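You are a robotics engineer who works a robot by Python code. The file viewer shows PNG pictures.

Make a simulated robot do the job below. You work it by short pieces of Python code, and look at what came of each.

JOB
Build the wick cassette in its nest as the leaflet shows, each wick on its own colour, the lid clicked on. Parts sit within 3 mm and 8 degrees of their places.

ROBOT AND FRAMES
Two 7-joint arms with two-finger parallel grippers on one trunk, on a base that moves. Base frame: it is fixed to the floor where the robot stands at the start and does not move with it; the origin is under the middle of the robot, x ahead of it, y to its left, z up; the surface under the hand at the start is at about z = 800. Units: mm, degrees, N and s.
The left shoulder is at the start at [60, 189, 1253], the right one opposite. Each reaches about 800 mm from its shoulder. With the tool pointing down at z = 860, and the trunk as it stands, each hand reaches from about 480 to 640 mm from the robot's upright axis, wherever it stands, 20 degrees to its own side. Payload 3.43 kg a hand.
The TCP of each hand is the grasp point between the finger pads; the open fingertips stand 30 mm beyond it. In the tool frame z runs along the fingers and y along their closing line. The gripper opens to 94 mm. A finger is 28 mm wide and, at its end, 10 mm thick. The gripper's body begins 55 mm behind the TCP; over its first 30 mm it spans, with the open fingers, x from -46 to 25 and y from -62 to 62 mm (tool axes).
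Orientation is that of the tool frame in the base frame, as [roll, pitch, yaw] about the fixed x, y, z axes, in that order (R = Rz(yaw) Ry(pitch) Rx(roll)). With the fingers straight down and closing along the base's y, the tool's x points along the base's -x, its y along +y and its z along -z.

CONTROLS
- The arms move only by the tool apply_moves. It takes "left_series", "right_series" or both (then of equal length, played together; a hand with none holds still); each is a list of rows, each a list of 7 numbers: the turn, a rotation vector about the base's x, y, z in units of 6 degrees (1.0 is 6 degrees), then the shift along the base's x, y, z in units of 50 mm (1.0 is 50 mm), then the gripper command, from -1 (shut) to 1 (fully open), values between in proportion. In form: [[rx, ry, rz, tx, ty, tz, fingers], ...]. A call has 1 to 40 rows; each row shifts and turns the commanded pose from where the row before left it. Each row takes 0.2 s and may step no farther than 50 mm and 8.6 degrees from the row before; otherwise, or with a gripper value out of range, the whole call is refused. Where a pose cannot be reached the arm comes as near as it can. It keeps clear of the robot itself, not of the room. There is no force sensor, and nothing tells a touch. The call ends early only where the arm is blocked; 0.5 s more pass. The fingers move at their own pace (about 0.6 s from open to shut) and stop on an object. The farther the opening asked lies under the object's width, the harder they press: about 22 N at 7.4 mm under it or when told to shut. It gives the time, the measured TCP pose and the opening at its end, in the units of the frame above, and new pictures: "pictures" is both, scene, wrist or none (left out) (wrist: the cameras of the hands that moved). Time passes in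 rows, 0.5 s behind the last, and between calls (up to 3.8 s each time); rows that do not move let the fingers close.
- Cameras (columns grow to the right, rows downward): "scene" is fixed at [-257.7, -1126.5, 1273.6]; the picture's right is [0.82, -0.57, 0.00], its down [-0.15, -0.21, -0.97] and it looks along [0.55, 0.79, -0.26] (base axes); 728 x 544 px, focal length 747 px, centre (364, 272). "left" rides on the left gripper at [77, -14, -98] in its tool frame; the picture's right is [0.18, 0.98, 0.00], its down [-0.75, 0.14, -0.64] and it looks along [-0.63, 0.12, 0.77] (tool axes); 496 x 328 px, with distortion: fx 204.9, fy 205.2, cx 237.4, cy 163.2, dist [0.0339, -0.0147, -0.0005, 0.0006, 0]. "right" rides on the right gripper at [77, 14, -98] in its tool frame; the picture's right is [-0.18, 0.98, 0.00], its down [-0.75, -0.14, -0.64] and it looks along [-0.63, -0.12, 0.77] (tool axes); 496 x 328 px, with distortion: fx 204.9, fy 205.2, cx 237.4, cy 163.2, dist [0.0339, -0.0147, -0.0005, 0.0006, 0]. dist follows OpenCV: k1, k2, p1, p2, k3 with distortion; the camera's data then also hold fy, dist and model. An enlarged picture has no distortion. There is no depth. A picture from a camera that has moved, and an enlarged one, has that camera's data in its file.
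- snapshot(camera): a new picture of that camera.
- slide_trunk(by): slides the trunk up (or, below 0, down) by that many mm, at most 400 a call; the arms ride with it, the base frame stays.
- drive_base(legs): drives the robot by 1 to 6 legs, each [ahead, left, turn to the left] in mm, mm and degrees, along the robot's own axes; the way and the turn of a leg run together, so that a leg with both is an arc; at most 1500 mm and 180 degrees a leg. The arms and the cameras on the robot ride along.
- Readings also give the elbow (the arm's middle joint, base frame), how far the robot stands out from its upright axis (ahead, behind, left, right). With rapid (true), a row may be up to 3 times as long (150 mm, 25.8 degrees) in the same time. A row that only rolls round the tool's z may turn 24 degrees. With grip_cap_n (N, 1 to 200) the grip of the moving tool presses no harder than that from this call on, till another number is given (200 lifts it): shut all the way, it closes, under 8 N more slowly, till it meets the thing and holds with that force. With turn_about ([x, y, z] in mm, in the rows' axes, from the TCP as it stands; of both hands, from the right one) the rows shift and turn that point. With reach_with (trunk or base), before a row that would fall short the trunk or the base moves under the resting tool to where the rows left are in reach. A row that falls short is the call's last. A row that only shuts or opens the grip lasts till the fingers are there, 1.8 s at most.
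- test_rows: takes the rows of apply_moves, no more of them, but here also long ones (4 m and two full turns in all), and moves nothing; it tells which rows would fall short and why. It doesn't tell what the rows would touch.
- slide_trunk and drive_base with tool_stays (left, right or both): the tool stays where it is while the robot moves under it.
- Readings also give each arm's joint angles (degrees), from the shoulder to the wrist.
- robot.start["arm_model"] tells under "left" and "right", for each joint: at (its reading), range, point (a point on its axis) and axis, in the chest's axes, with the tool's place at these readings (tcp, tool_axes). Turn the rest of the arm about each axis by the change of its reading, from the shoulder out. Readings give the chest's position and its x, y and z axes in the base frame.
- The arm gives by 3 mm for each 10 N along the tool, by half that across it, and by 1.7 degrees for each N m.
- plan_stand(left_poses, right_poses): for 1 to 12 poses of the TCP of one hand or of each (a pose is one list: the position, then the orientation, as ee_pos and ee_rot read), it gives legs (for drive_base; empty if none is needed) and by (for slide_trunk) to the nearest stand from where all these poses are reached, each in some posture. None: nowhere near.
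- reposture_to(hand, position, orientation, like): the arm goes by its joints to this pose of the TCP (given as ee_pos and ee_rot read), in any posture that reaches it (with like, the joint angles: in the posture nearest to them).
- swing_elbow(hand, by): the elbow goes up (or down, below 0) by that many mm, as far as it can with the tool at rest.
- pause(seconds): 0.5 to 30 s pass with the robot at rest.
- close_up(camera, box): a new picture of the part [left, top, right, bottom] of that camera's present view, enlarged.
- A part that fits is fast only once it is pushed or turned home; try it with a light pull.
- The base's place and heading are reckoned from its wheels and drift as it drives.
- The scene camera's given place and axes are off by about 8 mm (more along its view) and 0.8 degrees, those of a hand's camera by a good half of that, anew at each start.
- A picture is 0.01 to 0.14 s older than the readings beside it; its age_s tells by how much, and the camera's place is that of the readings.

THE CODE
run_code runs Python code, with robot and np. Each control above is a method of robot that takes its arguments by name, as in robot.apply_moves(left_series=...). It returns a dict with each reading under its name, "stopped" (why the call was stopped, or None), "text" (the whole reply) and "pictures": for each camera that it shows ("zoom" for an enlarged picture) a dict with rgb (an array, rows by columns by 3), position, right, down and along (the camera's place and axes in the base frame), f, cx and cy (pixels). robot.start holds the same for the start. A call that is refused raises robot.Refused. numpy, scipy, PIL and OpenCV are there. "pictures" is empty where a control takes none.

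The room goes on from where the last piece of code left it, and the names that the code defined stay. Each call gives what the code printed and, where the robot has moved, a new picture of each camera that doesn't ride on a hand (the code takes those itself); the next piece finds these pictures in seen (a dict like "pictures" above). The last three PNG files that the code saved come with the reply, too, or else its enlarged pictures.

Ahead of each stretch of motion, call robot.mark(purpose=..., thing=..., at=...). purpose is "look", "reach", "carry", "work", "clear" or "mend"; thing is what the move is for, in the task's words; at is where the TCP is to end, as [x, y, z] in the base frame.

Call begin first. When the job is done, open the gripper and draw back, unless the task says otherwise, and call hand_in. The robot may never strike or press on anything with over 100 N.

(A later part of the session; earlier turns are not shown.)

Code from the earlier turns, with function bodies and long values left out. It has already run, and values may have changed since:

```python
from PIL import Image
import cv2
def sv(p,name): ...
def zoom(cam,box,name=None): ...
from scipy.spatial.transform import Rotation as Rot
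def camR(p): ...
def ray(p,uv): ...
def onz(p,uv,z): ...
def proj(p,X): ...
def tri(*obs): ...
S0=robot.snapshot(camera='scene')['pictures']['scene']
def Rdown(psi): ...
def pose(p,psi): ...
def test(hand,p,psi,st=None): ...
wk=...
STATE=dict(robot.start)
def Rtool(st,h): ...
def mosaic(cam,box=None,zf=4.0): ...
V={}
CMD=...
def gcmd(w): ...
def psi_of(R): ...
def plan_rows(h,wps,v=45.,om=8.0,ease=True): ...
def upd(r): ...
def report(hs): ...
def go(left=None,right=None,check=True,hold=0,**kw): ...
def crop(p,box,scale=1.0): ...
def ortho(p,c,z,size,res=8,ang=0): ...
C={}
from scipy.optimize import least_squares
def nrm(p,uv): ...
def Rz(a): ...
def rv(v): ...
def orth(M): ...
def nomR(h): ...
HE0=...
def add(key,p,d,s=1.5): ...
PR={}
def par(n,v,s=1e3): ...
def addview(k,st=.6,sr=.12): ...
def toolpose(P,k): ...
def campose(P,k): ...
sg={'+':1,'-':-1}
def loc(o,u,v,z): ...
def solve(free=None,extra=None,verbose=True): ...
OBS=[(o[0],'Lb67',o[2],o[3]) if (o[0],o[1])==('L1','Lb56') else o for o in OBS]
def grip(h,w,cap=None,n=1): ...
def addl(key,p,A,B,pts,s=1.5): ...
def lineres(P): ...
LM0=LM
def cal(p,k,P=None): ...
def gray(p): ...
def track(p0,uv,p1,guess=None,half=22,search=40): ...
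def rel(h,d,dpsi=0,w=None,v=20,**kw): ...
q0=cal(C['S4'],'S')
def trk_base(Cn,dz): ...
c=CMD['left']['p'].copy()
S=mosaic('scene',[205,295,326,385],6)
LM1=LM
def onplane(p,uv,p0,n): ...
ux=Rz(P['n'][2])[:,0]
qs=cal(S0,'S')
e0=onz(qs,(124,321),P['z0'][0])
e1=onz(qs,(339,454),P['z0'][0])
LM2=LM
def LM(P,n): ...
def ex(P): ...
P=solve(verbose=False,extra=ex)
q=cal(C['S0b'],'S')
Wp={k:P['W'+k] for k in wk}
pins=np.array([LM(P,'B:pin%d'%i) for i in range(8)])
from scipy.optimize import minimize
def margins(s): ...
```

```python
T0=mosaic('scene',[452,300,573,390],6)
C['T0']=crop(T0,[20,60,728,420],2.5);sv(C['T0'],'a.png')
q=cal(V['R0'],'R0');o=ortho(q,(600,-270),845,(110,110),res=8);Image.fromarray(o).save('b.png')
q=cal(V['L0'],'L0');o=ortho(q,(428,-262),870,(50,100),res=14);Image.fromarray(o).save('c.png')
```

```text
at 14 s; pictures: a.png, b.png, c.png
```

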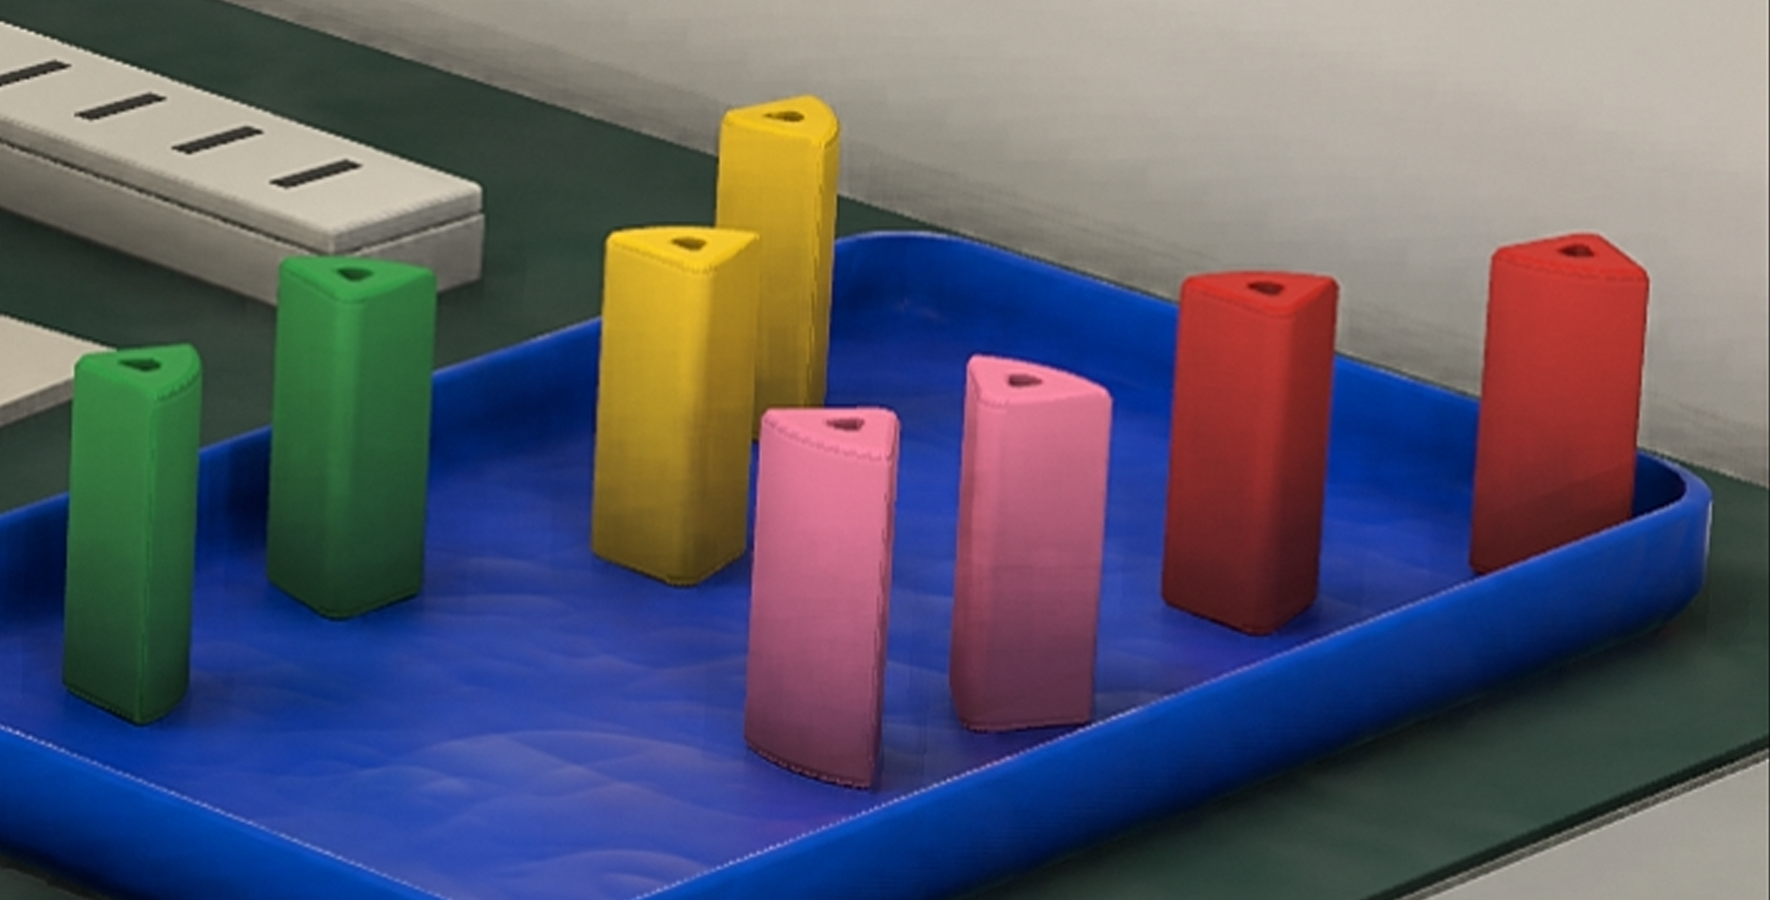

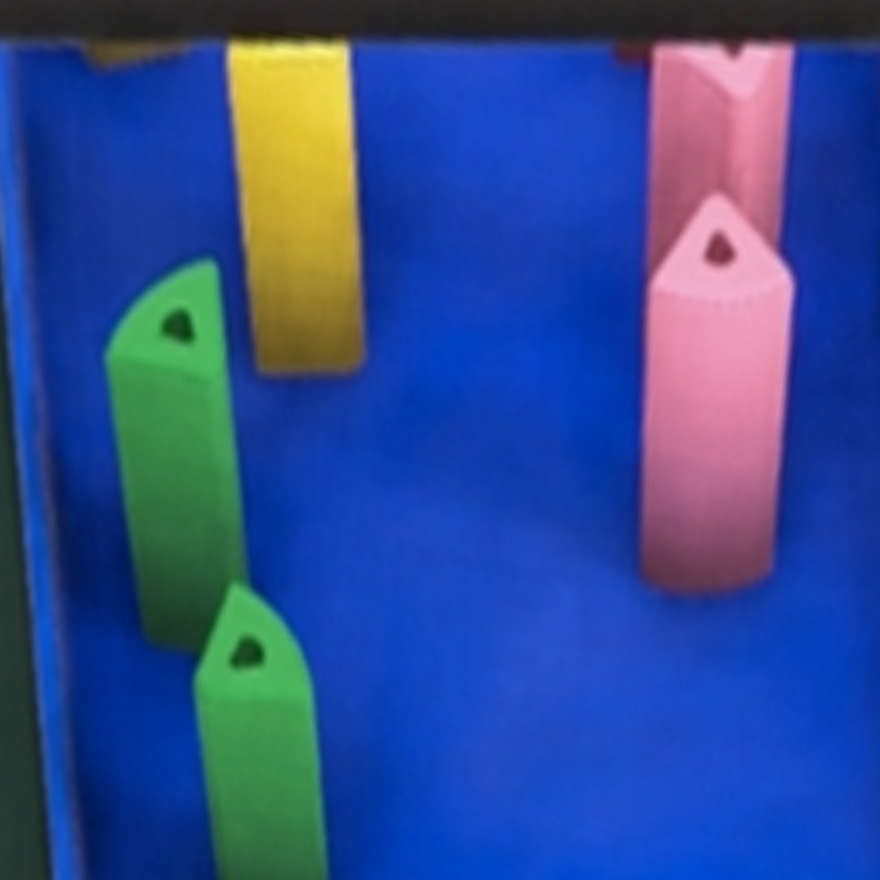

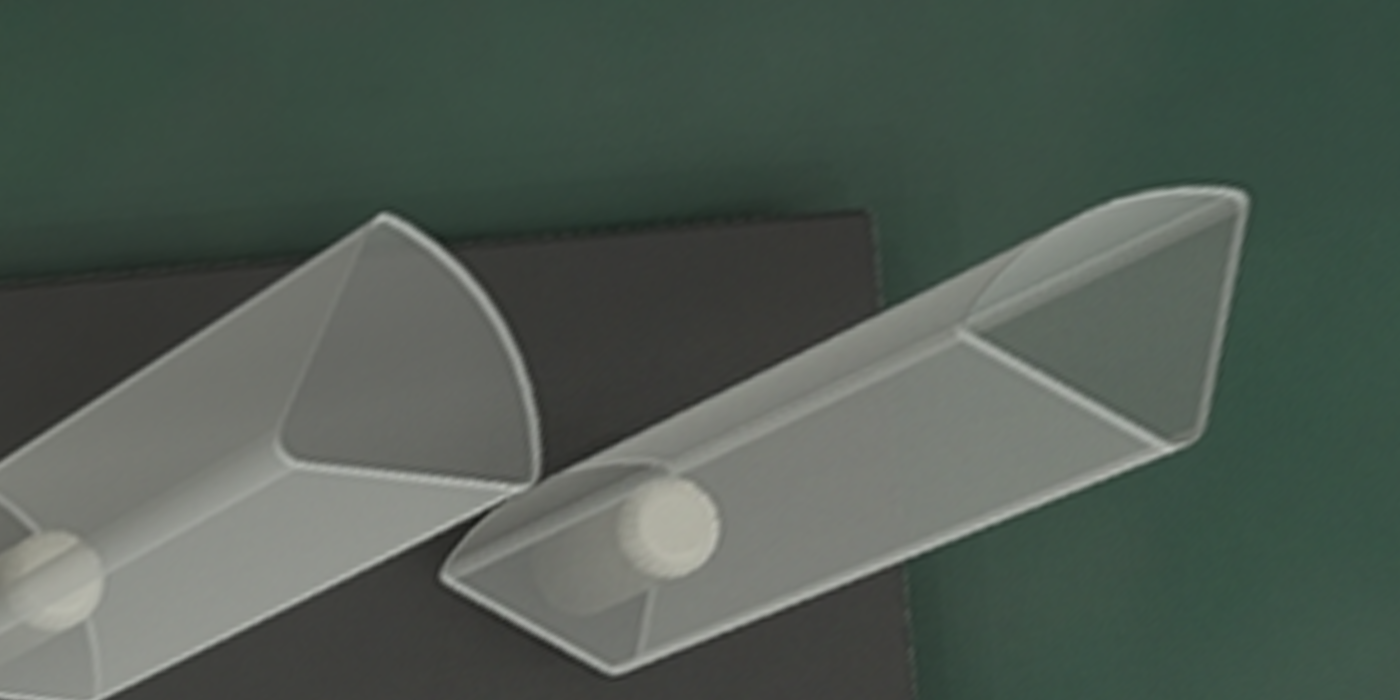

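```python
q=cal(T0,'S')
ims=[]
for k in wk:
    o=ortho(q,Wp[k],P['wz'][0],(32,32),res=11).copy();cv2.putText(o,k,(5,25),0,.9,(255,255,255),2);ims.append(o)
Image.fromarray(np.vstack([np.hstack(ims[:4]),np.hstack(ims[4:])])).save('a.png')
```

```text
at 14 s; pictures: a.png
```

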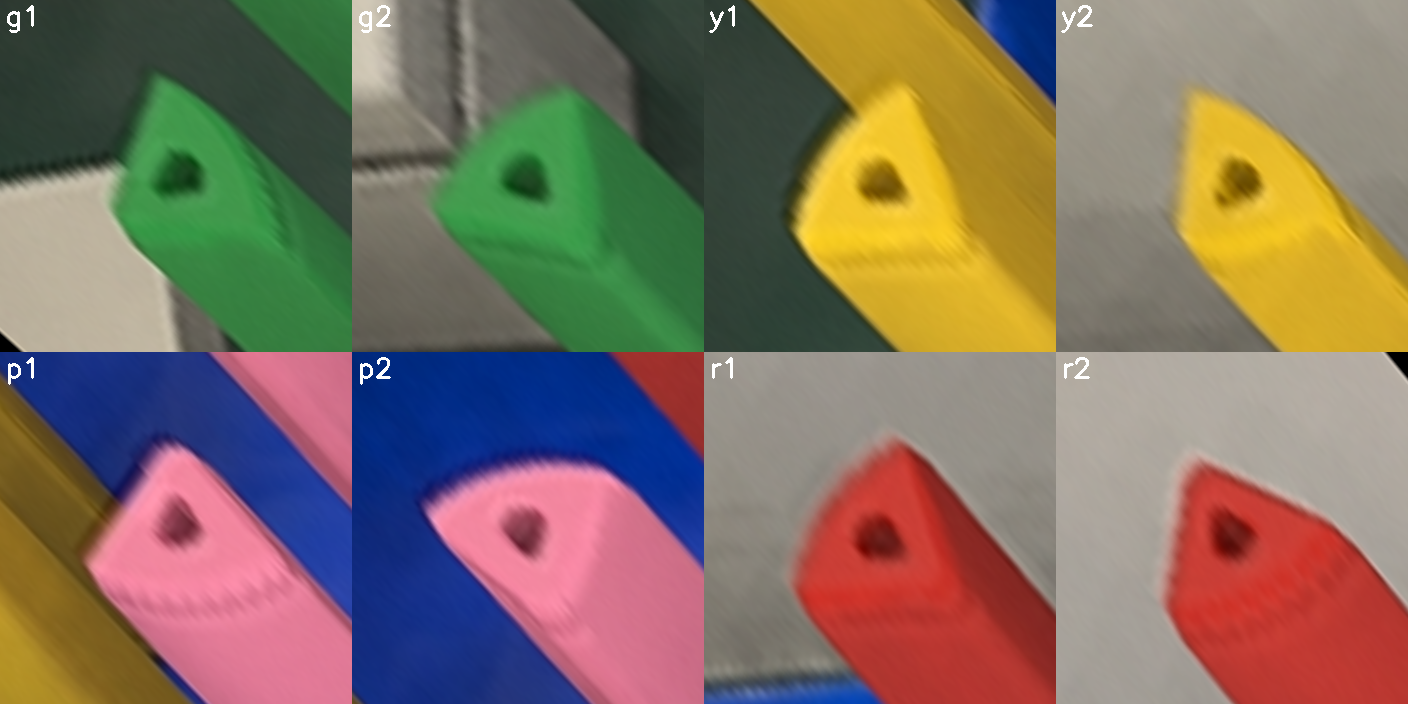

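```python
alpha=dict(g1=114,g2=-135,y1=-123,y2=131,p1=3,p2=-160,r1=-122,r2=27)
q=cal(C['S0b'],'S');print('back corner',onz(q,(1720,455),801),onz(q,(778,155),801))
def drive_to(x,y,th):
    x0,y0,t0=STATE['robot x, y, heading'];d=Rz(-t0)[:2,:2]@np.array([x-x0,y-y0]);dt=th-t0
    h=np.radians(dt)/2;al=Rz(-dt/2)[:2,:2]@d/(np.sin(h)/h if abs(h)>1e-6 else 1)
    r=robot.drive_base(legs=[[float(al[0]),float(al[1]),float(dt)]]);upd(r);print(r['text']);return r
def resync():
    for h in CMD:
        R=Rtool(STATE,h);ps=psi_of(R);CMD[h]=dict(p=np.array(STATE[h+'_ee_pos'],float),R=Rot.from_matrix(R),w=CMD[h]['w'],psi=ps)
robot.mark(purpose='reach',thing='wicks in the tray',at=[463,-287,1180])
r=drive_to(74,-146,27)
```

```text
back corner [ 790.41 -349.24  801.  ] [755.92  86.71 801.  ]
time_s: 16.2
left_ee_pos: [226.5, 147.2, 990.4]
left_ee_rot: [180.0, 0.1, 121.6]
left_gripper_width: 50.3
left_joint angles: [0.7, 0.8, 57.1, 118.7, 0.2, 3.3, -86.2]
left_elbow: [178.5, 119.7, 1465.6]
right_ee_pos: [462.8, -285.6, 1139.1]
right_ee_rot: [-180.0, -0.1, -153.1]
right_gripper_width: 94.1
right_joint angles: [26.9, 0.0, 14.8, 132.6, 0.1, 32.8, -26.9]
right_elbow: [285.5, -287.4, 1552.5]
trunk travel left (down, up): [-822.0, 168.0]
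robot x, y, heading: [78.3, -147.5, 26.8]
stands out: [336.0, 263.0, 296.0, 362.0]
chest position: [75.9, -144.9, 1249.5]
chest axes: [[0.8924, 0.4512, -0.0004], [-0.4512, 0.8924, -0.0012], [-0.0002, 0.0012, 1.0]]
at 16 s; pictures: scene
```

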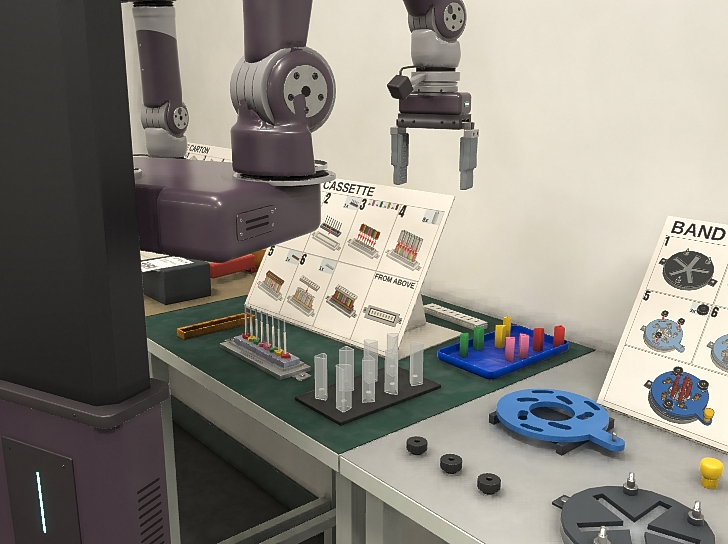

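```python
resync()
qs=cal(S0,'S');print('skirting',onz(qs,(172.5,420.2),0),onz(qs,(294.9,509.9),0))
V['R1']=mosaic('right',[0,0,496,220],4);sv(V['R1'],'a.png')
S=mosaic('scene',[375,0,496,200],6);C['Sg']=S;sv(S,'b.png')
```

```text
skirting [ 651.99 1402.7     0.  ] [727.2  618.46   0.  ]
at 16 s; pictures: a.png, b.png
```

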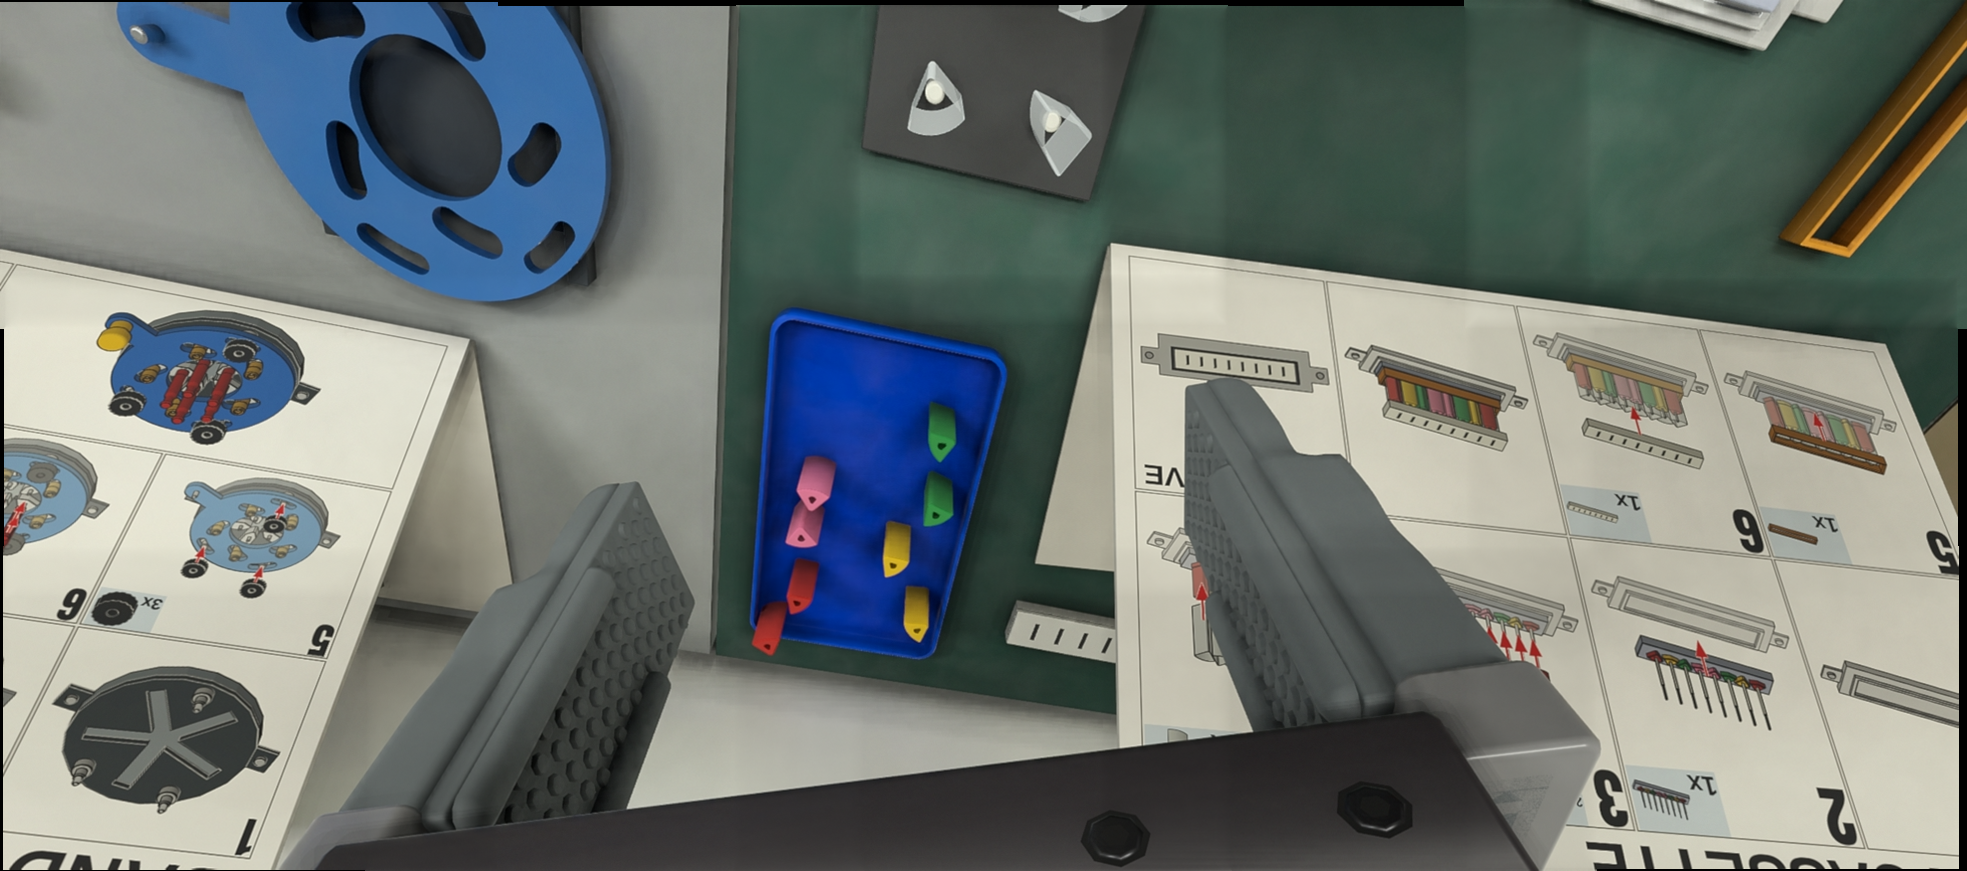

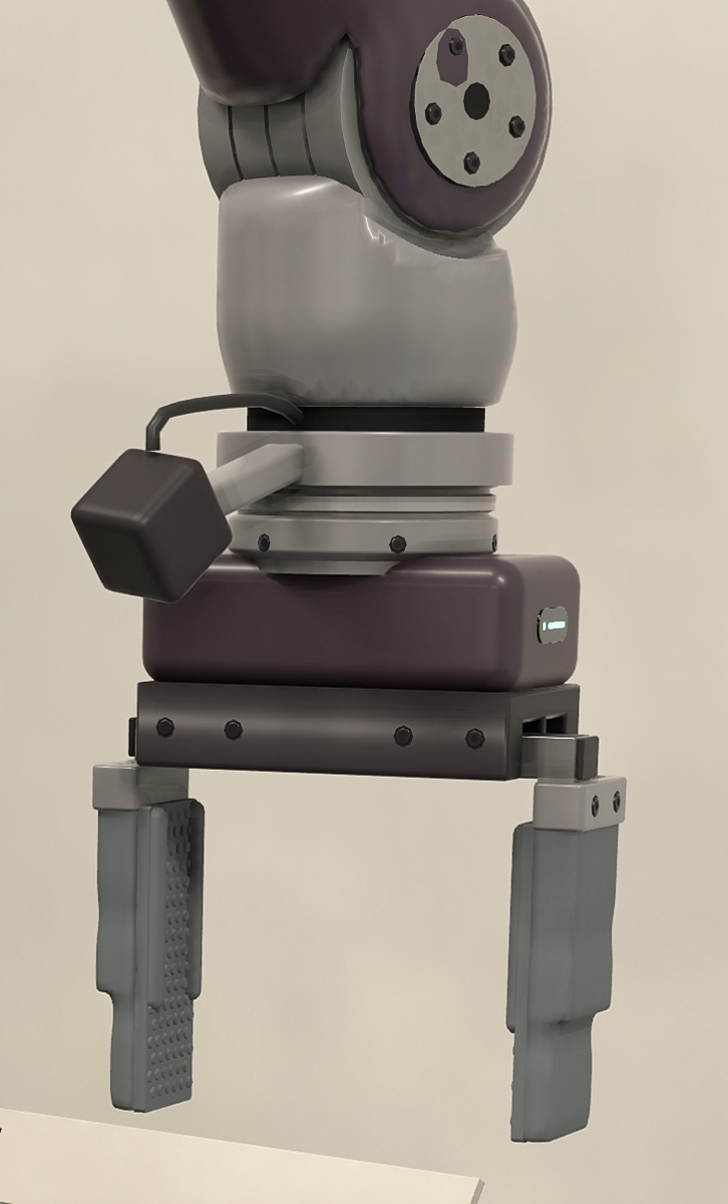

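```python
C['sk']=crop(S0,[160,380,350,544],7);sv(np.nan and C['sk'] or C['sk'],'a.png')
im=C['sk']['rgb'].astype(float);Image.fromarray((255*(im/255)**.5).astype(np.uint8)).save('a.png')
par('stB_t',[0,0,0],[15,15,.3]);par('stB_r',0,1.5)
STC={'B':np.array([78.3,-147.5,0])}
def toolpose(P,k):
    p=V[k];tp=(p['tp']+p['position']-p['tR']@HE0[p['cam']][0])/2
    t,R=tp+P[k+'_t'],rv(P[k+'_r'])@p['tR']
    s=p.get('stand')
    if s: A=Rz(P['st'+s+'_r'][0]);t=STC[s]+A@(t-STC[s])+P['st'+s+'_t'];R=A@R
    return t,R
V['R1']['stand']='B';addview('R1')
add('R1',V['R1'],{'Wg1':(941,446),'Wg2':(935,514),'Wy1':(893,564),'Wy2':(916,630),'Wp1':(812,499),'Wp2':(801,538),'Wr1':(796,602),'Wr2':(765,644),'kT+-':(863,147),'kT++':(1087,199),'Lc-':(1111,244),'Lc+':(1886,344),'Lb78':(1326,282),'Lb67':(1517,307),'Lb56':(1700,331),'Lx56':(1773,559),'fT+-':(1802,246),'fT++':(1850,256),'pT+-':(1763,50),'fi@R1@++':(1186,388),'fi@R1@+-':(637,482),'fi@R1@--':(694,602)},1.5)
P=solve(verbose=False,extra=ex)
for n in ('z0','fi','right_t','right_r','stB_t','stB_r','R1_t','R1_r','wz'): print(n,P[n])
Wp={k:P['W'+k] for k in wk};print(Wp)
q=cal(V['R1'],'R1');print('back edge',onz(q,(716,654),801),onz(q,(1115,715),801))
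```

```text
rms 13.93297043527736
  big S rT+- [ 0.32 -2.95]
  big L6 fi@L6@+- [2.65 0.55]
  big L6 fi@L6@-+ [-2.27 -0.03]
  big R1 pT+- [-266.77  -77.06]
z0 [801.1]
fi [13.85  0.84 28.28]
right_t [-3.14  4.83 -2.96]
right_r [ 0.08 -0.2   0.01]
stB_t [-2.44 -0.96  0.02]
stB_r [0.36]
R1_t [-0.   -0.    0.08]
R1_r [ 0.09 -0.03  0.  ]
wz [845.27]
{'g1': array([ 574.01, -246.03]), 'g2': array([ 615.12, -237.75]), 'y1': array([ 654.43, -252.23]), 'y2': array([ 697.59, -225.66]), 'p1': array([ 624.45, -305.12]), 'p2': array([ 651.5 , -306.82]), 'r1': array([ 697.9 , -301.43]), 'r2': array([ 736.27, -313.85])}
back edge [ 794.18 -347.56  801.  ] [769.41 -51.39 801.  ]
at 16 s; pictures: a.png
```

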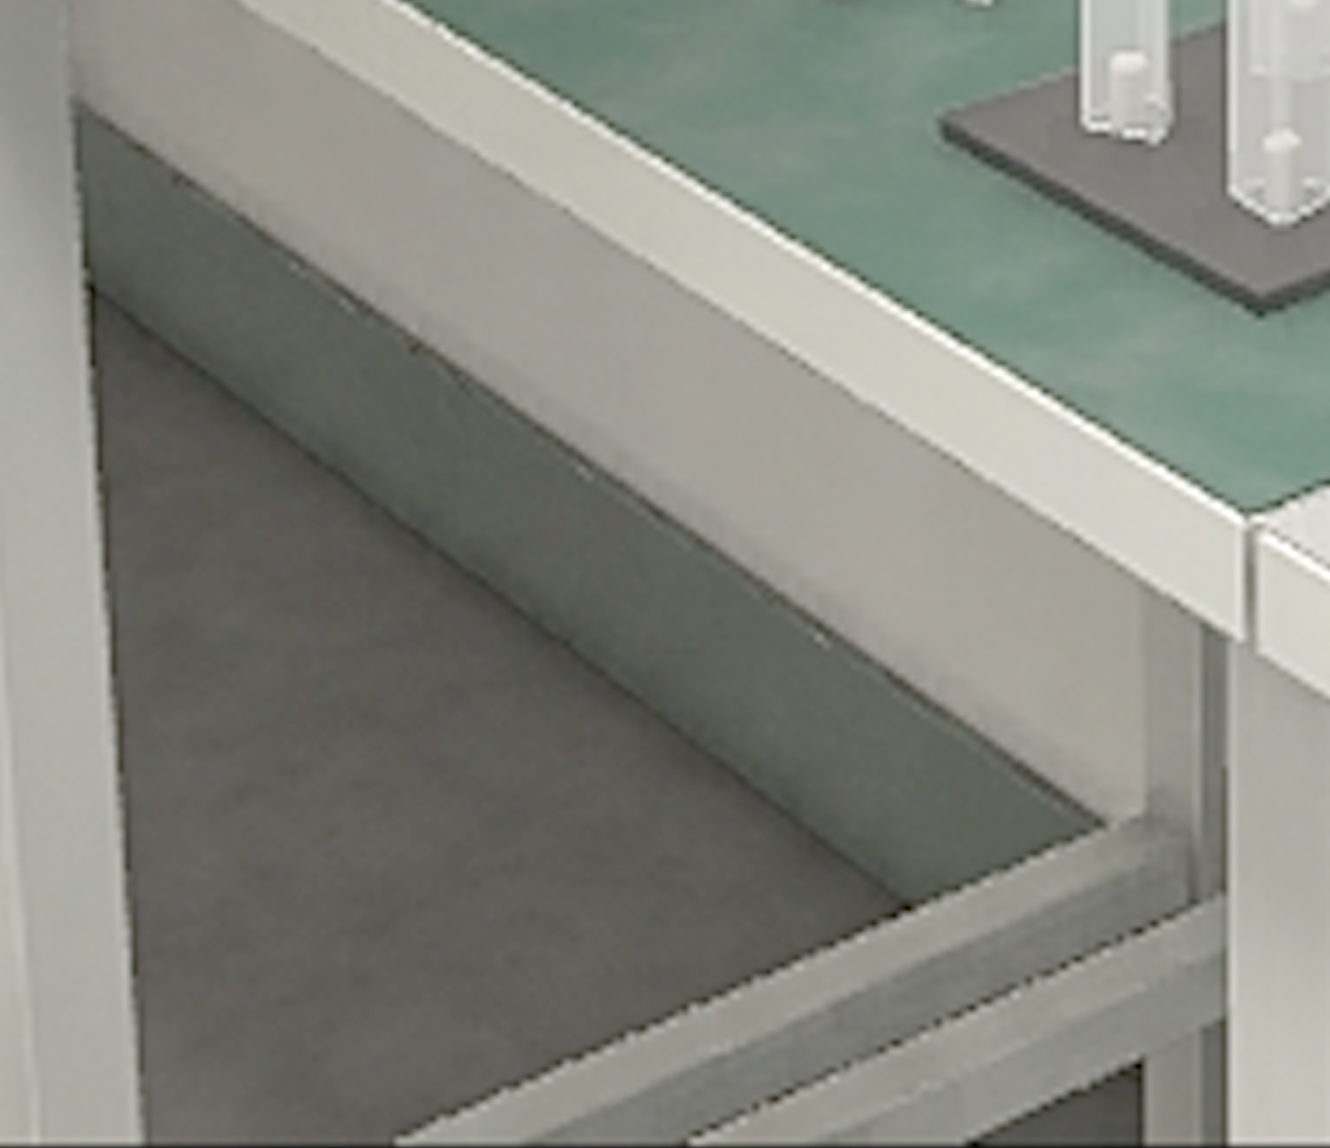

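```python
OBS=[(o[0],'pT++',o[2],o[3]) if (o[0],o[1])==('R1','pT+-') else o for o in OBS]
P=solve(verbose=False,extra=ex)
for n in ('right_t','right_r','stB_t','stB_r','wz'): print(n,P[n])
Wp={k:P['W'+k] for k in wk}
q=cal(C['sk'],'S');ux=Rz(4.87)[:,0]
print('skirting foot',[onz(q,uv,0)@ux for uv in [(95,290),(500,600),(905,905)]])
q=cal(V['R1'],'R1');print('table back',[onz(q,uv,801)@ux for uv in [(716,654),(1115,715)]],'r1',Wp['r1']@ux[:2],'r2',Wp['r2']@ux[:2],'y2',Wp['y2']@ux[:2])
q=cal(S0,'S');print('leaflet top corner',tri((q,(454,196)),(cal(V['R1'],'R1'),(1118,745)))[0])
n=np.cross(P['Lc+']-P['Lc-'],P['Lx78']-P['Lb78']);n/=np.linalg.norm(n);print('top corner on plane',onplane(q,(454,196),P['Lc-'],n))
for k,ps in [('r1',148),('r1',-32),('r2',117),('r2',-63),('y2',41)]:
    print(k,ps,test('right',(*Wp[k],866),ps,STATE),test('right',(*Wp[k],910),ps,STATE))
```

```text
rms 0.6258328624611318
  big S rT+- [ 0.4  -2.89]
  big L6 fi@L6@+- [2.65 0.57]
  big L6 fi@L6@-+ [-2.28 -0.03]
right_t [-3.37  4.75 -2.95]
right_r [ 0.06 -0.12  0.01]
stB_t [-2.05  0.48  0.06]
stB_r [0.29]
wz [844.93]
skirting foot [np.float64(766.7184766225937), np.float64(764.8971328846358), np.float64(765.6147389562691)]
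table back [np.float64(760.832741785557), np.float64(761.4640668986596)] r1 669.5321187713009 r2 706.6519675219231 y2 675.725051295311
leaflet top corner [ 559.95 -203.89 1070.9 ]
top corner on plane [ 613.82 -163.44 1064.79]
r1 148 every row is in reach every row is in reach
r1 -32 every row is in reach every row is in reach
r2 117 every row is in reach every row is in reach
r2 -63 every row is in reach every row is in reach
y2 41 every row is in reach every row is in reach
at 16 s; pictures: scene
```

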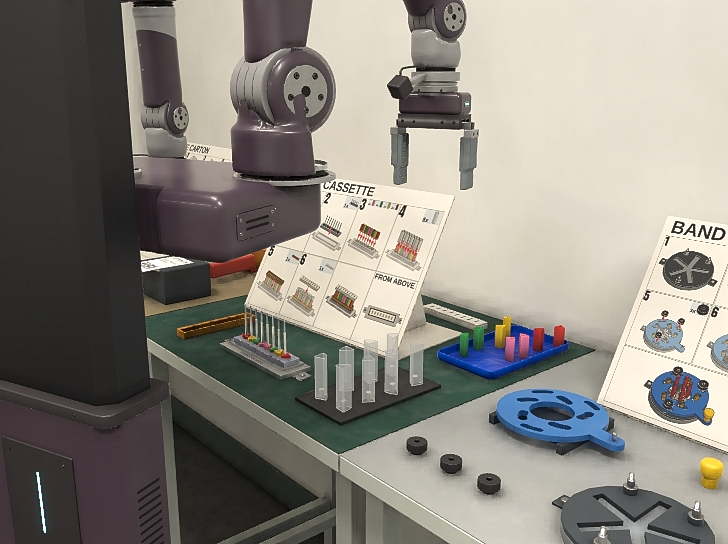

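```python
STAND='B'
def PP(): return {n:PR[n][0] for n in PR}
def m2o(X,psi=0):
    P=PP();A=Rz(P['st'+STAND+'_r'][0]);return STC[STAND]+A.T@(np.array(X,float)-P['st'+STAND+'_t']-STC[STAND]),psi-P['st'+STAND+'_r'][0]
def xt(psi): return Rz(psi)@np.array([-1.,0,0])
def yt(psi): return Rz(psi)@np.array([0,1.,0])
def view(k,cam='right',box=None,zf=6,st=.7,sr=.12):
    V[k]=mosaic(cam,box,zf);V[k]['stand']=STAND;V[k]['cmd']=dict(CMD[cam]);addview(k,st,sr);return cal(V[k],k)
X,ps=m2o(np.r_[Wp['r1'],897]-4*xt(148),148)
robot.mark(purpose='reach',thing='red wick',at=list(map(float,X)))
r=go(right=[(X+[-15,0,25],ps,26),(X,ps,26,25)])
q=view('w1h',box=[110,0,400,200],zf=5);sv(q,'a.png')
```

```text
right cmd [ 695.51 -302.66  896.94] 147.71 meas-cmd [ 0.39 -0.54 -1.74] rot [-0.17  0.11 -0.11] w 26.9 j [28.6, 66.1, 12.4, 69.1, -0.3, 32.3, -149.3]
t 20.8 stopped None chest [78.4, -146.0, 1250.0] out [538.0, 263.0, 293.0, 520.0]
at 21 s; pictures: scene, a.png
```

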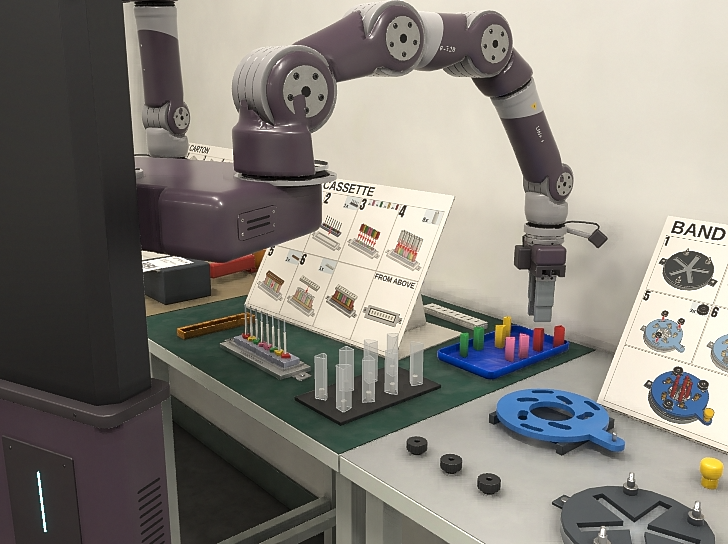

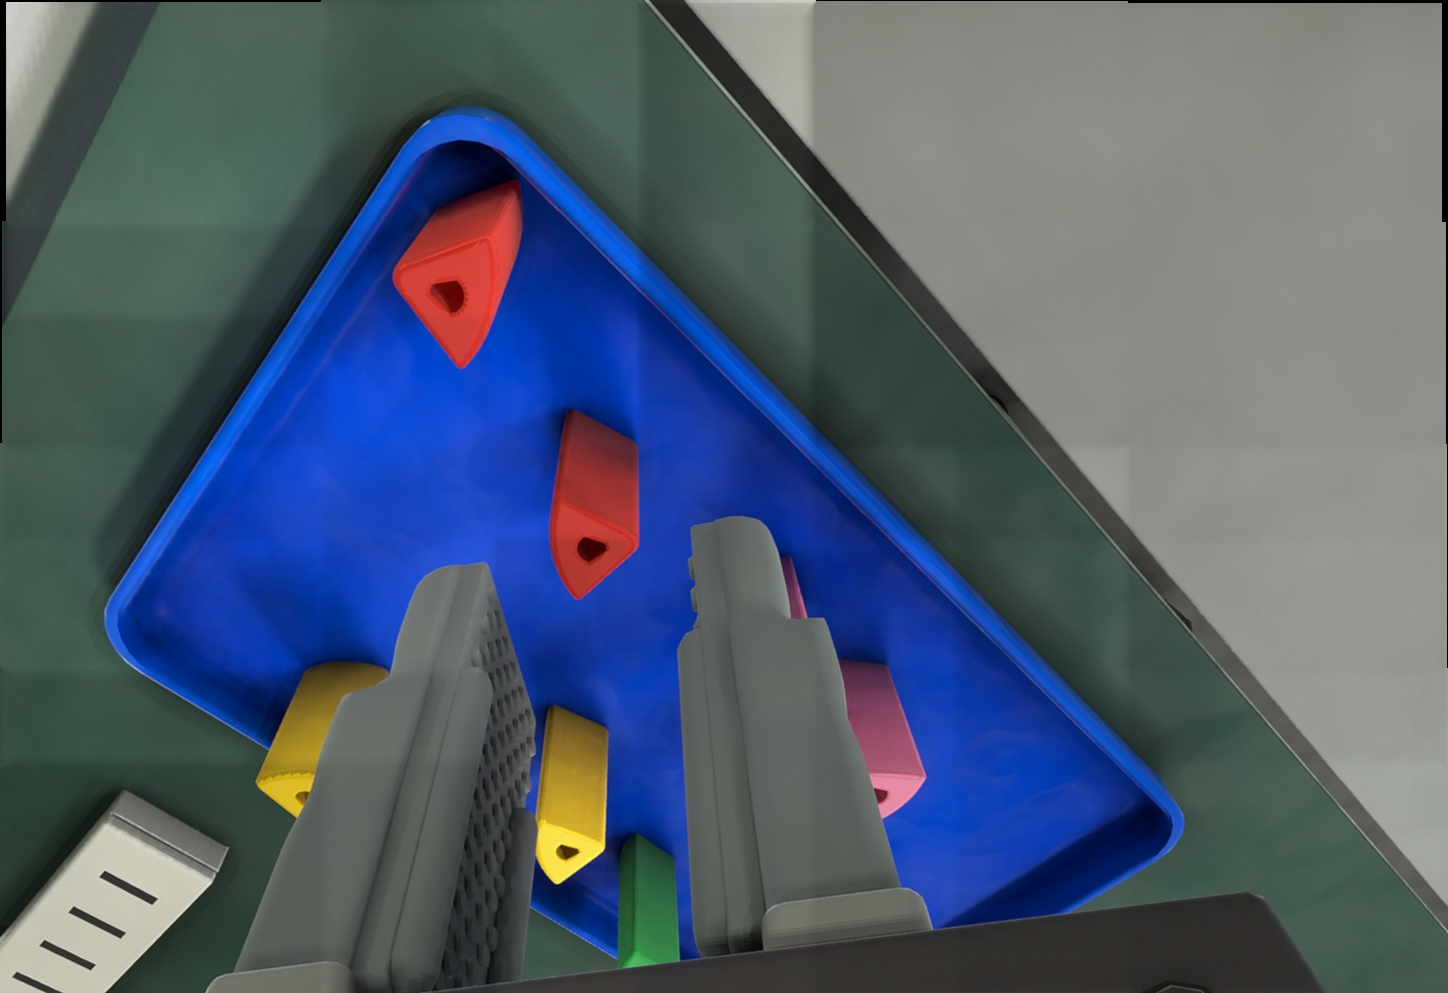

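```python
add('w1h',V['w1h'],{'Wr2':(451,296),'Wr1':(592,549),'Wy1':(568,852),'Wp1':(879,796),'fi@w1h@+-':(486,563),'fi@w1h@--':(536,721),'fi@w1h@++':(692,526)},1.5)
P=solve(verbose=False,extra=ex)
for n in ('right_t','right_r','stB_t','stB_r','wz','fi','w1h_t','w1h_r'): print(n,P[n])
Wp={k:P['W'+k] for k in wk}
q=cal(V['w1h'],'w1h');t,R=toolpose(P,'w1h');print('r1 in tool',R.T@(np.r_[Wp['r1'],P['wz']]-t),psi_of(R))
Z=mosaic('right',[170,25,252,79],6);Z['stand']='B';q2=cal(Z,'w1h')
ims=[ortho(q2,Wp['r2'],P['wz'][0],(24,24),res=30,ang=27),ortho(q,Wp['r1'],P['wz'][0],(24,24),res=30,ang=-122)]
Image.fromarray(np.hstack(ims)).save('a.png')
```

```text
rms 0.6244476245256921
  big S rT+- [ 0.4  -2.87]
  big L6 fi@L6@+- [2.7  0.58]
  big L6 fi@L6@-+ [-2.33 -0.09]
right_t [-3.3   4.55 -2.96]
right_r [ 0.06 -0.19 -0.07]
stB_t [-2.    0.86  0.04]
stB_r [0.18]
wz [844.97]
fi [13.81  0.8  28.37]
w1h_t [-0.06 -0.28  0.03]
w1h_r [-0.    0.02 -0.04]
r1 in tool [ 2.9  -2.4  50.32] 147.74849770944954
at 21 s; pictures: a.png
```

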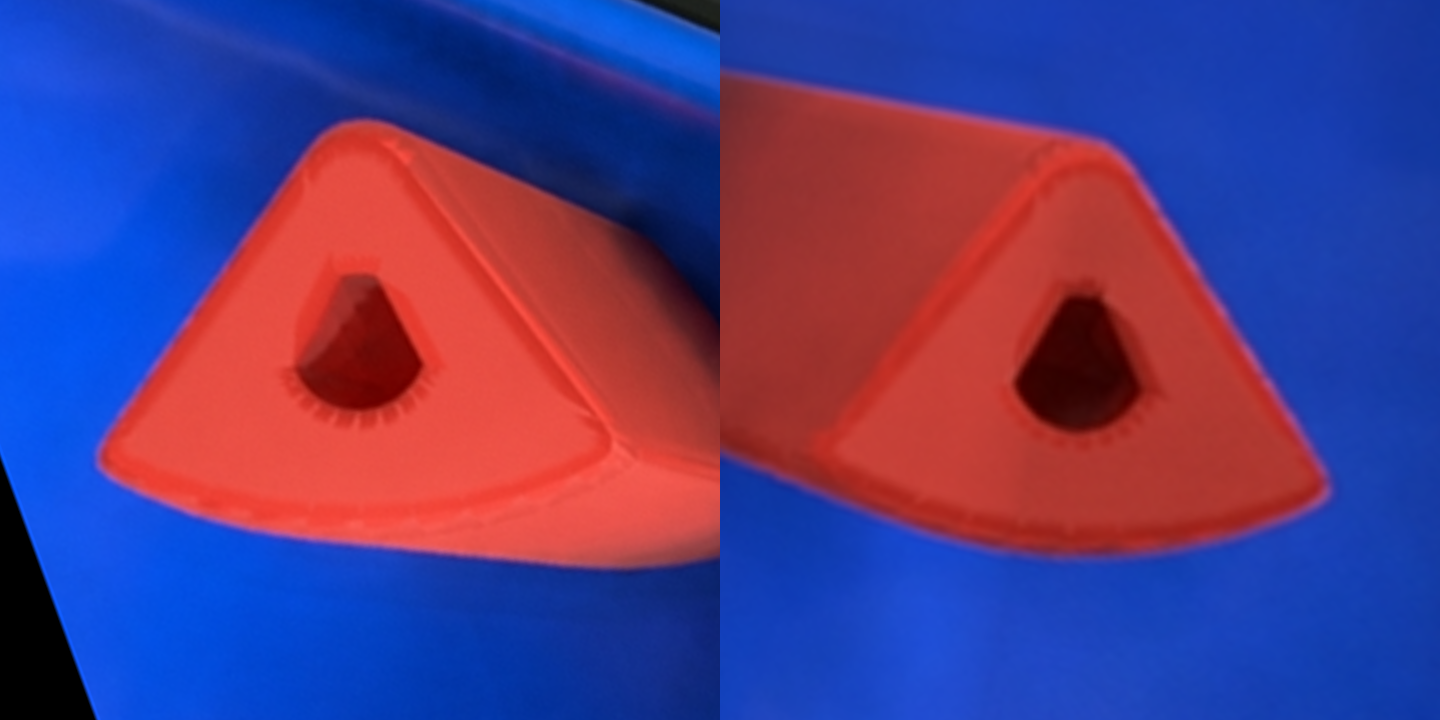

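```python
from scipy.ndimage import map_coordinates
from scipy.spatial import ConvexHull
def sector(apex,arc,Ra,rho,rc,half=36.,n=24,inset=0.):
    """outline, apex along +x, origin on the pin axis"""
    h=np.radians(half);cA=apex-rho;cR=Ra-arc
    nrm_=np.array([np.sin(h),np.cos(h)]);d0=nrm_[0]*cA+rho
    s=np.linspace(0,30,30001);pts=np.array([cA,0])+nrm_*(rho-rc)+np.outer(s,[-np.cos(h),np.sin(h)])
    cc=pts[np.argmin(np.abs(np.linalg.norm(pts-[cR,0],axis=1)-(Ra-rc))+(s<5)*99)]
    a1=np.pi/2-h;a2=np.arctan2(cc[1],cc[0]-cR)
    up=[np.array([cA,0])+max(rho-inset,.01)*np.array([np.cos(a),np.sin(a)]) for a in np.linspace(0,a1,6)]
    up+=[cc+(rc-inset)*np.array([np.cos(a),np.sin(a)]) for a in np.linspace(a1,a2,5)] if rc>inset else [cc+(rc-inset)*np.array([np.cos((a1+a2)/2),np.sin((a1+a2)/2)])/np.cos((a2-a1)/2)]
    up+=[np.array([cR,0])+(Ra-inset)*np.array([np.cos(a),np.sin(a)]) for a in np.linspace(a2,np.pi,n//2)[1:]]
    up=np.array(up);return np.vstack([up,up[-2:0:-1]*[1,-1]])
def prism(shape,Hh,ch=.5):
    o=sector(*shape);i=sector(*shape,inset=ch)
    return np.vstack([np.c_[i,np.zeros(len(i))],np.c_[o,np.full(len(o),-ch)],np.c_[o,np.full(len(o),-Hh+ch)],np.c_[i,np.full(len(i),-Hh)]]) # origin: top of the axis
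WSH=[7.4,6.27,17.4,1.6,.5];WH=41.
def ppose(x): return np.array(x[:3]),rv([x[4],x[5],0])@Rz(x[3])   # x,y,z(top),heading,tiltx,tilty
def like(p,col):
    im=cv2.GaussianBlur(p['rgb'].astype(np.float32),(0,0),.8);r,g,b=im[...,0],im[...,1],im[...,2]
    return {'r':r-np.maximum(g,b),'y':np.minimum(r,g)-b,'p':r-g,'g':g-np.maximum(r,b)}[col]
def fingerpts(w,s):
    pts=[(x,s*(w/2+y),z) for x in(-14.5,14.5) for y,z in[(-.3,29),(0,30.5),(8,30.5),(11,27),(11,9),(15,8),(15,-55),(-1,-55),(-1,8)]]
    return np.array(pts,float)
def fmask(p,t,R,w,grow=4):
    m=np.zeros(p['rgb'].shape[:2],np.uint8)
    for s in(1,-1):
        u=proj(p,t+fingerpts(w,s)@R.T);cv2.fillConvexPoly(m,cv2.convexHull(u.astype(np.int32)),1)
    return cv2.dilate(m,np.ones((2*grow+1,)*2,np.uint8))
def hullsamp(p,X,step=5):
    u=proj(p,X);h=ConvexHull(u).vertices;S=[]
    e=np.linalg.norm(np.roll(u[h],-1,0)-u[h],axis=1);cs=np.r_[0,np.cumsum(e)]
    for s in np.arange(0,cs[-1],step):
        i=np.searchsorted(cs,s,side='right')-1;a,b=h[i],h[(i+1)%len(h)];d=(u[b]-u[a])/e[i];S.append((a,b,(s-cs[i])/e[i],d[1],-d[0]))
    S=np.array(S);return S[:,0].astype(int),S[:,1].astype(int),S[:,2],S[:,3:],u
def fitwick(views,col,x0,sig,ranges=(3,1.5,.8,.5),model=None,name=None,thr=4.):
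    """views: list of (calibrated picture, mask or None); sig: prior sigmas"""
    M=prism(WSH,WH) if model is None else model;x=np.array(x0,float);x0=x.copy();sig=np.array(sig,float);Ls=[like(p,col) for p,m in views]
    for rg in ranges:
        t,R=ppose(x);D=[]
        for (p,m),L in zip(views,Ls):
            sc=p['f']/np.linalg.norm(t-p['position']);a,b,f,n,u=hullsamp(p,t+M@R.T,max(3,sc*.6));c=u[a]*(1-f[:,None])+u[b]*f[:,None]
            ss=np.arange(-rg*sc-2,rg*sc+2.01,.5);pp=c[:,None]+n[:,None]*ss[None,:,None]
            v=map_coordinates(L,[pp[...,1],pp[...,0]],order=1,mode='nearest');g=(v[:,:-4]-v[:,4:])/2;sm=ss[2:-2];j=g.argmax(1);gm=g.max(1)
            wv=np.clip(g-gm[:,None]*.6,0,None)*(np.abs(sm[None]-sm[j][:,None])<3);off=(wv*sm).sum(1)/np.maximum(wv.sum(1),1e-6)
            e=c+n*off[:,None];Hh,Ww=L.shape
            ok=(gm>thr)&(j>0)&(j<len(sm)-1)&(e[:,0]>6)&(e[:,1]>8)&(e[:,0]<Ww-6)&(e[:,1]<Hh-6)
            if m is not None: ok&=(map_coordinates(m,[e[:,1],e[:,0]],order=0,mode='nearest')==0)&(map_coordinates(m,[c[:,1],c[:,0]],order=0,mode='nearest')==0)
            D.append((p,a[ok],b[ok],f[ok],n[ok],e[ok],sc))
        def res(y):
            t,R=ppose(y);r=[]
            for p,a,b,f,n,e,sc in D:
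                u=proj(p,t+M@R.T);r.append(((u[a]*(1-f[:,None])+u[b]*f[:,None]-e)*n).sum(1)/sc/.15/3)
            return np.r_[np.concatenate(r),(y-x0)/sig]
        s=least_squares(res,x,loss='cauchy',f_scale=max(.33,rg*.6));x=s.x
    r=s.fun[:-6]*.45;print('fit',x,'n',[len(d[1]) for d in D],'median err %.2f mean %.2f'%(np.median(np.abs(r)),np.median(r)))
    ims=[]
    for p,a,b,f,n,e,sc in D:
        t,R=ppose(x);u=proj(p,t+M@R.T);lo=u.min(0)-8*sc;hi=u.max(0)+8*sc;k=520/max(hi-lo);c=crop(p,[lo[0],lo[1],lo[0]+max(hi-lo),lo[1]+max(hi-lo)],k);im=cv2.resize(c['rgb'],(520,520))
        uu=proj(c,t+M@R.T);cv2.polylines(im,[(uu[ConvexHull(uu).vertices]*16).astype(np.int32)],True,(255,255,255),1,cv2.LINE_AA,4)
        for z in(0,M[:,2].min()):
            o=proj(c,t+R@[0,0,z]);cv2.drawMarker(im,tuple(int(round(a)) for a in o),(0,255,255),0,9)
        for ee in e: cv2.circle(im,tuple(int(round(a)) for a in (ee-np.round(lo))*k),1,(0,255,0),-1)
        ims.append(im)
    if name: Image.fromarray(np.hstack(ims)).save(name)
    return x,ims
qT=cal(T0,'S');WX={}
for k in ('r2','r1','y1'):
    WX[k],ims=fitwick([(q,fmask(q,t,R,26.9)),(qT,None)],k[0],[*Wp[k],845,alpha[k],0,0],[5,5,3,20,.01,.01],name={'r1':'a.png','r2':'b.png','y1':'c.png'}[k])
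```

```text
fit [ 737.35 -312.13  845.03   28.48   -0.      0.  ] n [84, 96] median err 0.09 mean -0.07
fit [ 697.94 -300.55  844.9  -126.27   -0.     -0.  ] n [125, 112] median err 0.11 mean -0.09
fit [ 654.55 -251.08  844.78 -126.     -0.      0.  ] n [95, 84] median err 0.07 mean -0.05
at 21 s; pictures: b.png, a.png, c.png
```

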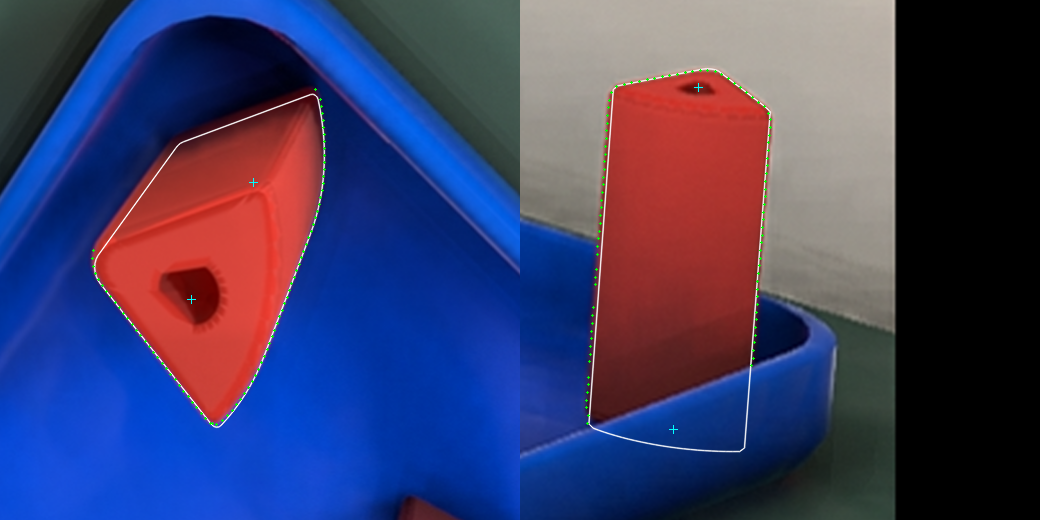

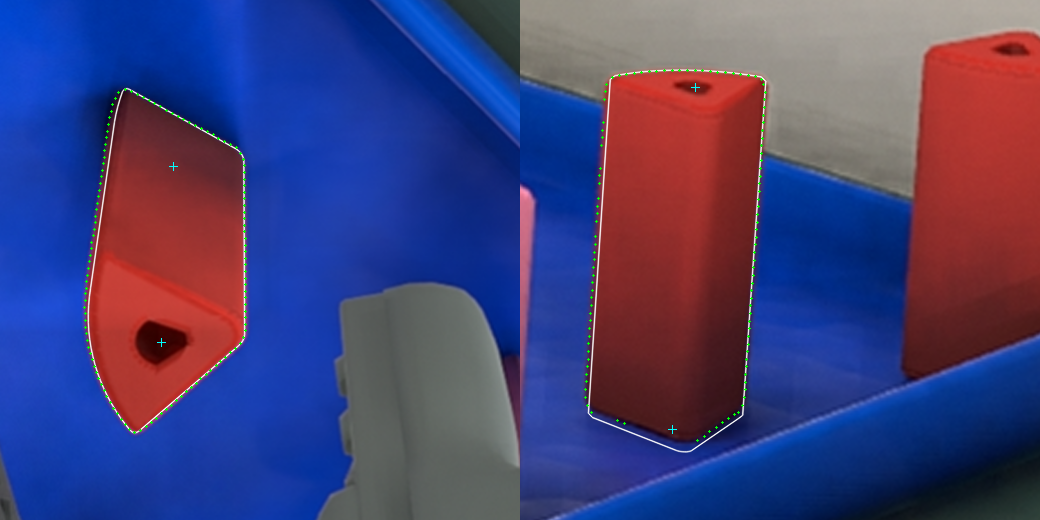

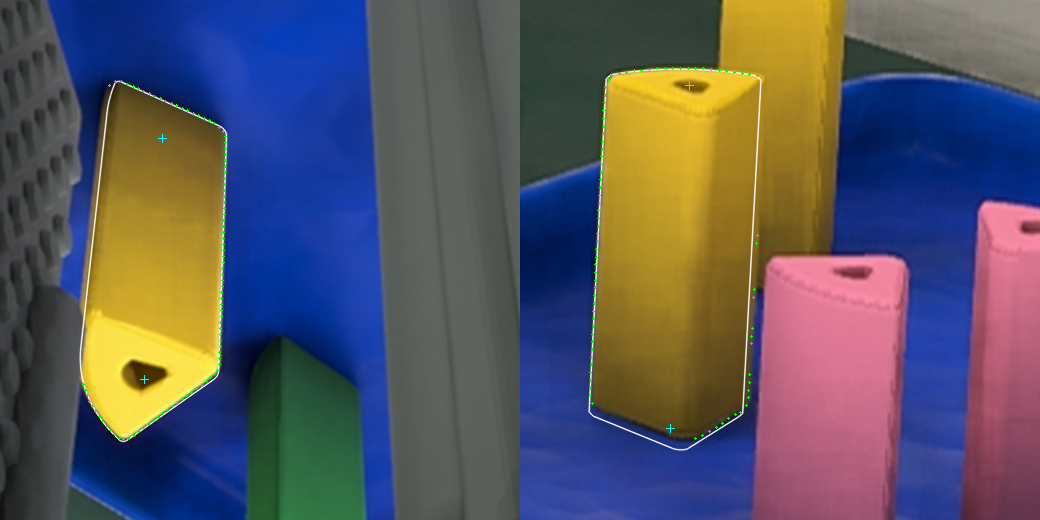

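```python
def edgepts(p,m,L,X,rg,thr=4.):
    sc=p['f']/np.linalg.norm(X.mean(0)-p['position']);a,b,f,n,u=hullsamp(p,X,max(3,sc*.6));c=u[a]*(1-f[:,None])+u[b]*f[:,None]
    ss=np.arange(-rg*sc-2,rg*sc+2.01,.5);pp=c[:,None]+n[:,None]*ss[None,:,None]
    v=map_coordinates(L,[pp[...,1],pp[...,0]],order=1,mode='nearest');g=(v[:,:-4]-v[:,4:])/2;sm=ss[2:-2];j=g.argmax(1);gm=g.max(1)
    wv=np.clip(g-gm[:,None]*.6,0,None)*(np.abs(sm[None]-sm[j][:,None])<3);off=(wv*sm).sum(1)/np.maximum(wv.sum(1),1e-6);e=c+n*off[:,None]
    ok=(gm>thr)&(j>0)&(j<len(sm)-1)
    if m is not None: ok&=map_coordinates(m,[e[:,1],e[:,0]],order=0,mode='nearest')==0
    return e[ok],sc
def sdist(u,e):
    eq=ConvexHull(u).equations;return (e@eq[:,:2].T+eq[:,2]).max(1)
ks=['r2','r1','y1'];vs=[(q,fmask(q,t,R,26.9)),(qT,None)];sh=np.r_[WSH,36,40.,.8];xs=np.array([WX[k][:4] for k in ks])
def mk(sh): return prism([*sh[:6]],sh[6],sh[7])
for it in range(2):
    E=[[edgepts(p,m,like(p,k[0]),x[:3]+mk(sh)@Rz(x[3]).T,1.2) for p,m in vs] for k,x in zip(ks,xs)]
    def res(y):
        M=mk(y[:8]);r=[]
        for i,x in enumerate(y[8:20].reshape(3,4)):
            for j,((p,m),(e,sc)) in enumerate(zip(vs,E[i])):
                X=x[:3]+(np.r_[y[20:22],0] if j else 0)+M@(rv([y[22],y[23],0])@Rz(x[3]) if j==0 else Rz(x[3])).T
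                r.append(sdist(proj(p,X),e)/sc/.15)
        return np.r_[np.concatenate(r),(y[:8]-np.r_[WSH,36,40.,.8])/[.3,.3,1,.3,.2,.5,1,.3],(y[0]-y[1]-1.13)/.02,y[20:22]/.7,y[22:24]/.2]
    s=least_squares(res,np.r_[sh,xs.ravel(),0,0,0,0],loss='cauchy',diff_step=None,x_scale=1.0,jac='3-point',max_nfev=25);sh=s.x[:8];xs=s.x[8:20].reshape(3,4);print(s.x,np.median(np.abs(s.fun))*.15)
```

```text
[   7.65    6.52   17.41    1.91    0.55   36.08   40.08    0.76  737.54 -312.23  844.89   28.4   698.07 -300.51  844.81 -126.21  655.04 -251.38
  844.83 -126.01   -0.13    0.28   -0.16   -0.36] 0.05451181642220523
[   7.67    6.53   17.42    1.82    0.49   36.06   40.05    0.71  737.59 -312.26  844.89   28.34  698.11 -300.57  844.82 -126.16  655.12 -251.44
  844.82 -126.     -0.19    0.31   -0.06   -0.28] 0.05748577827635378
at 21 s; pictures: none, as the robot has not moved
```

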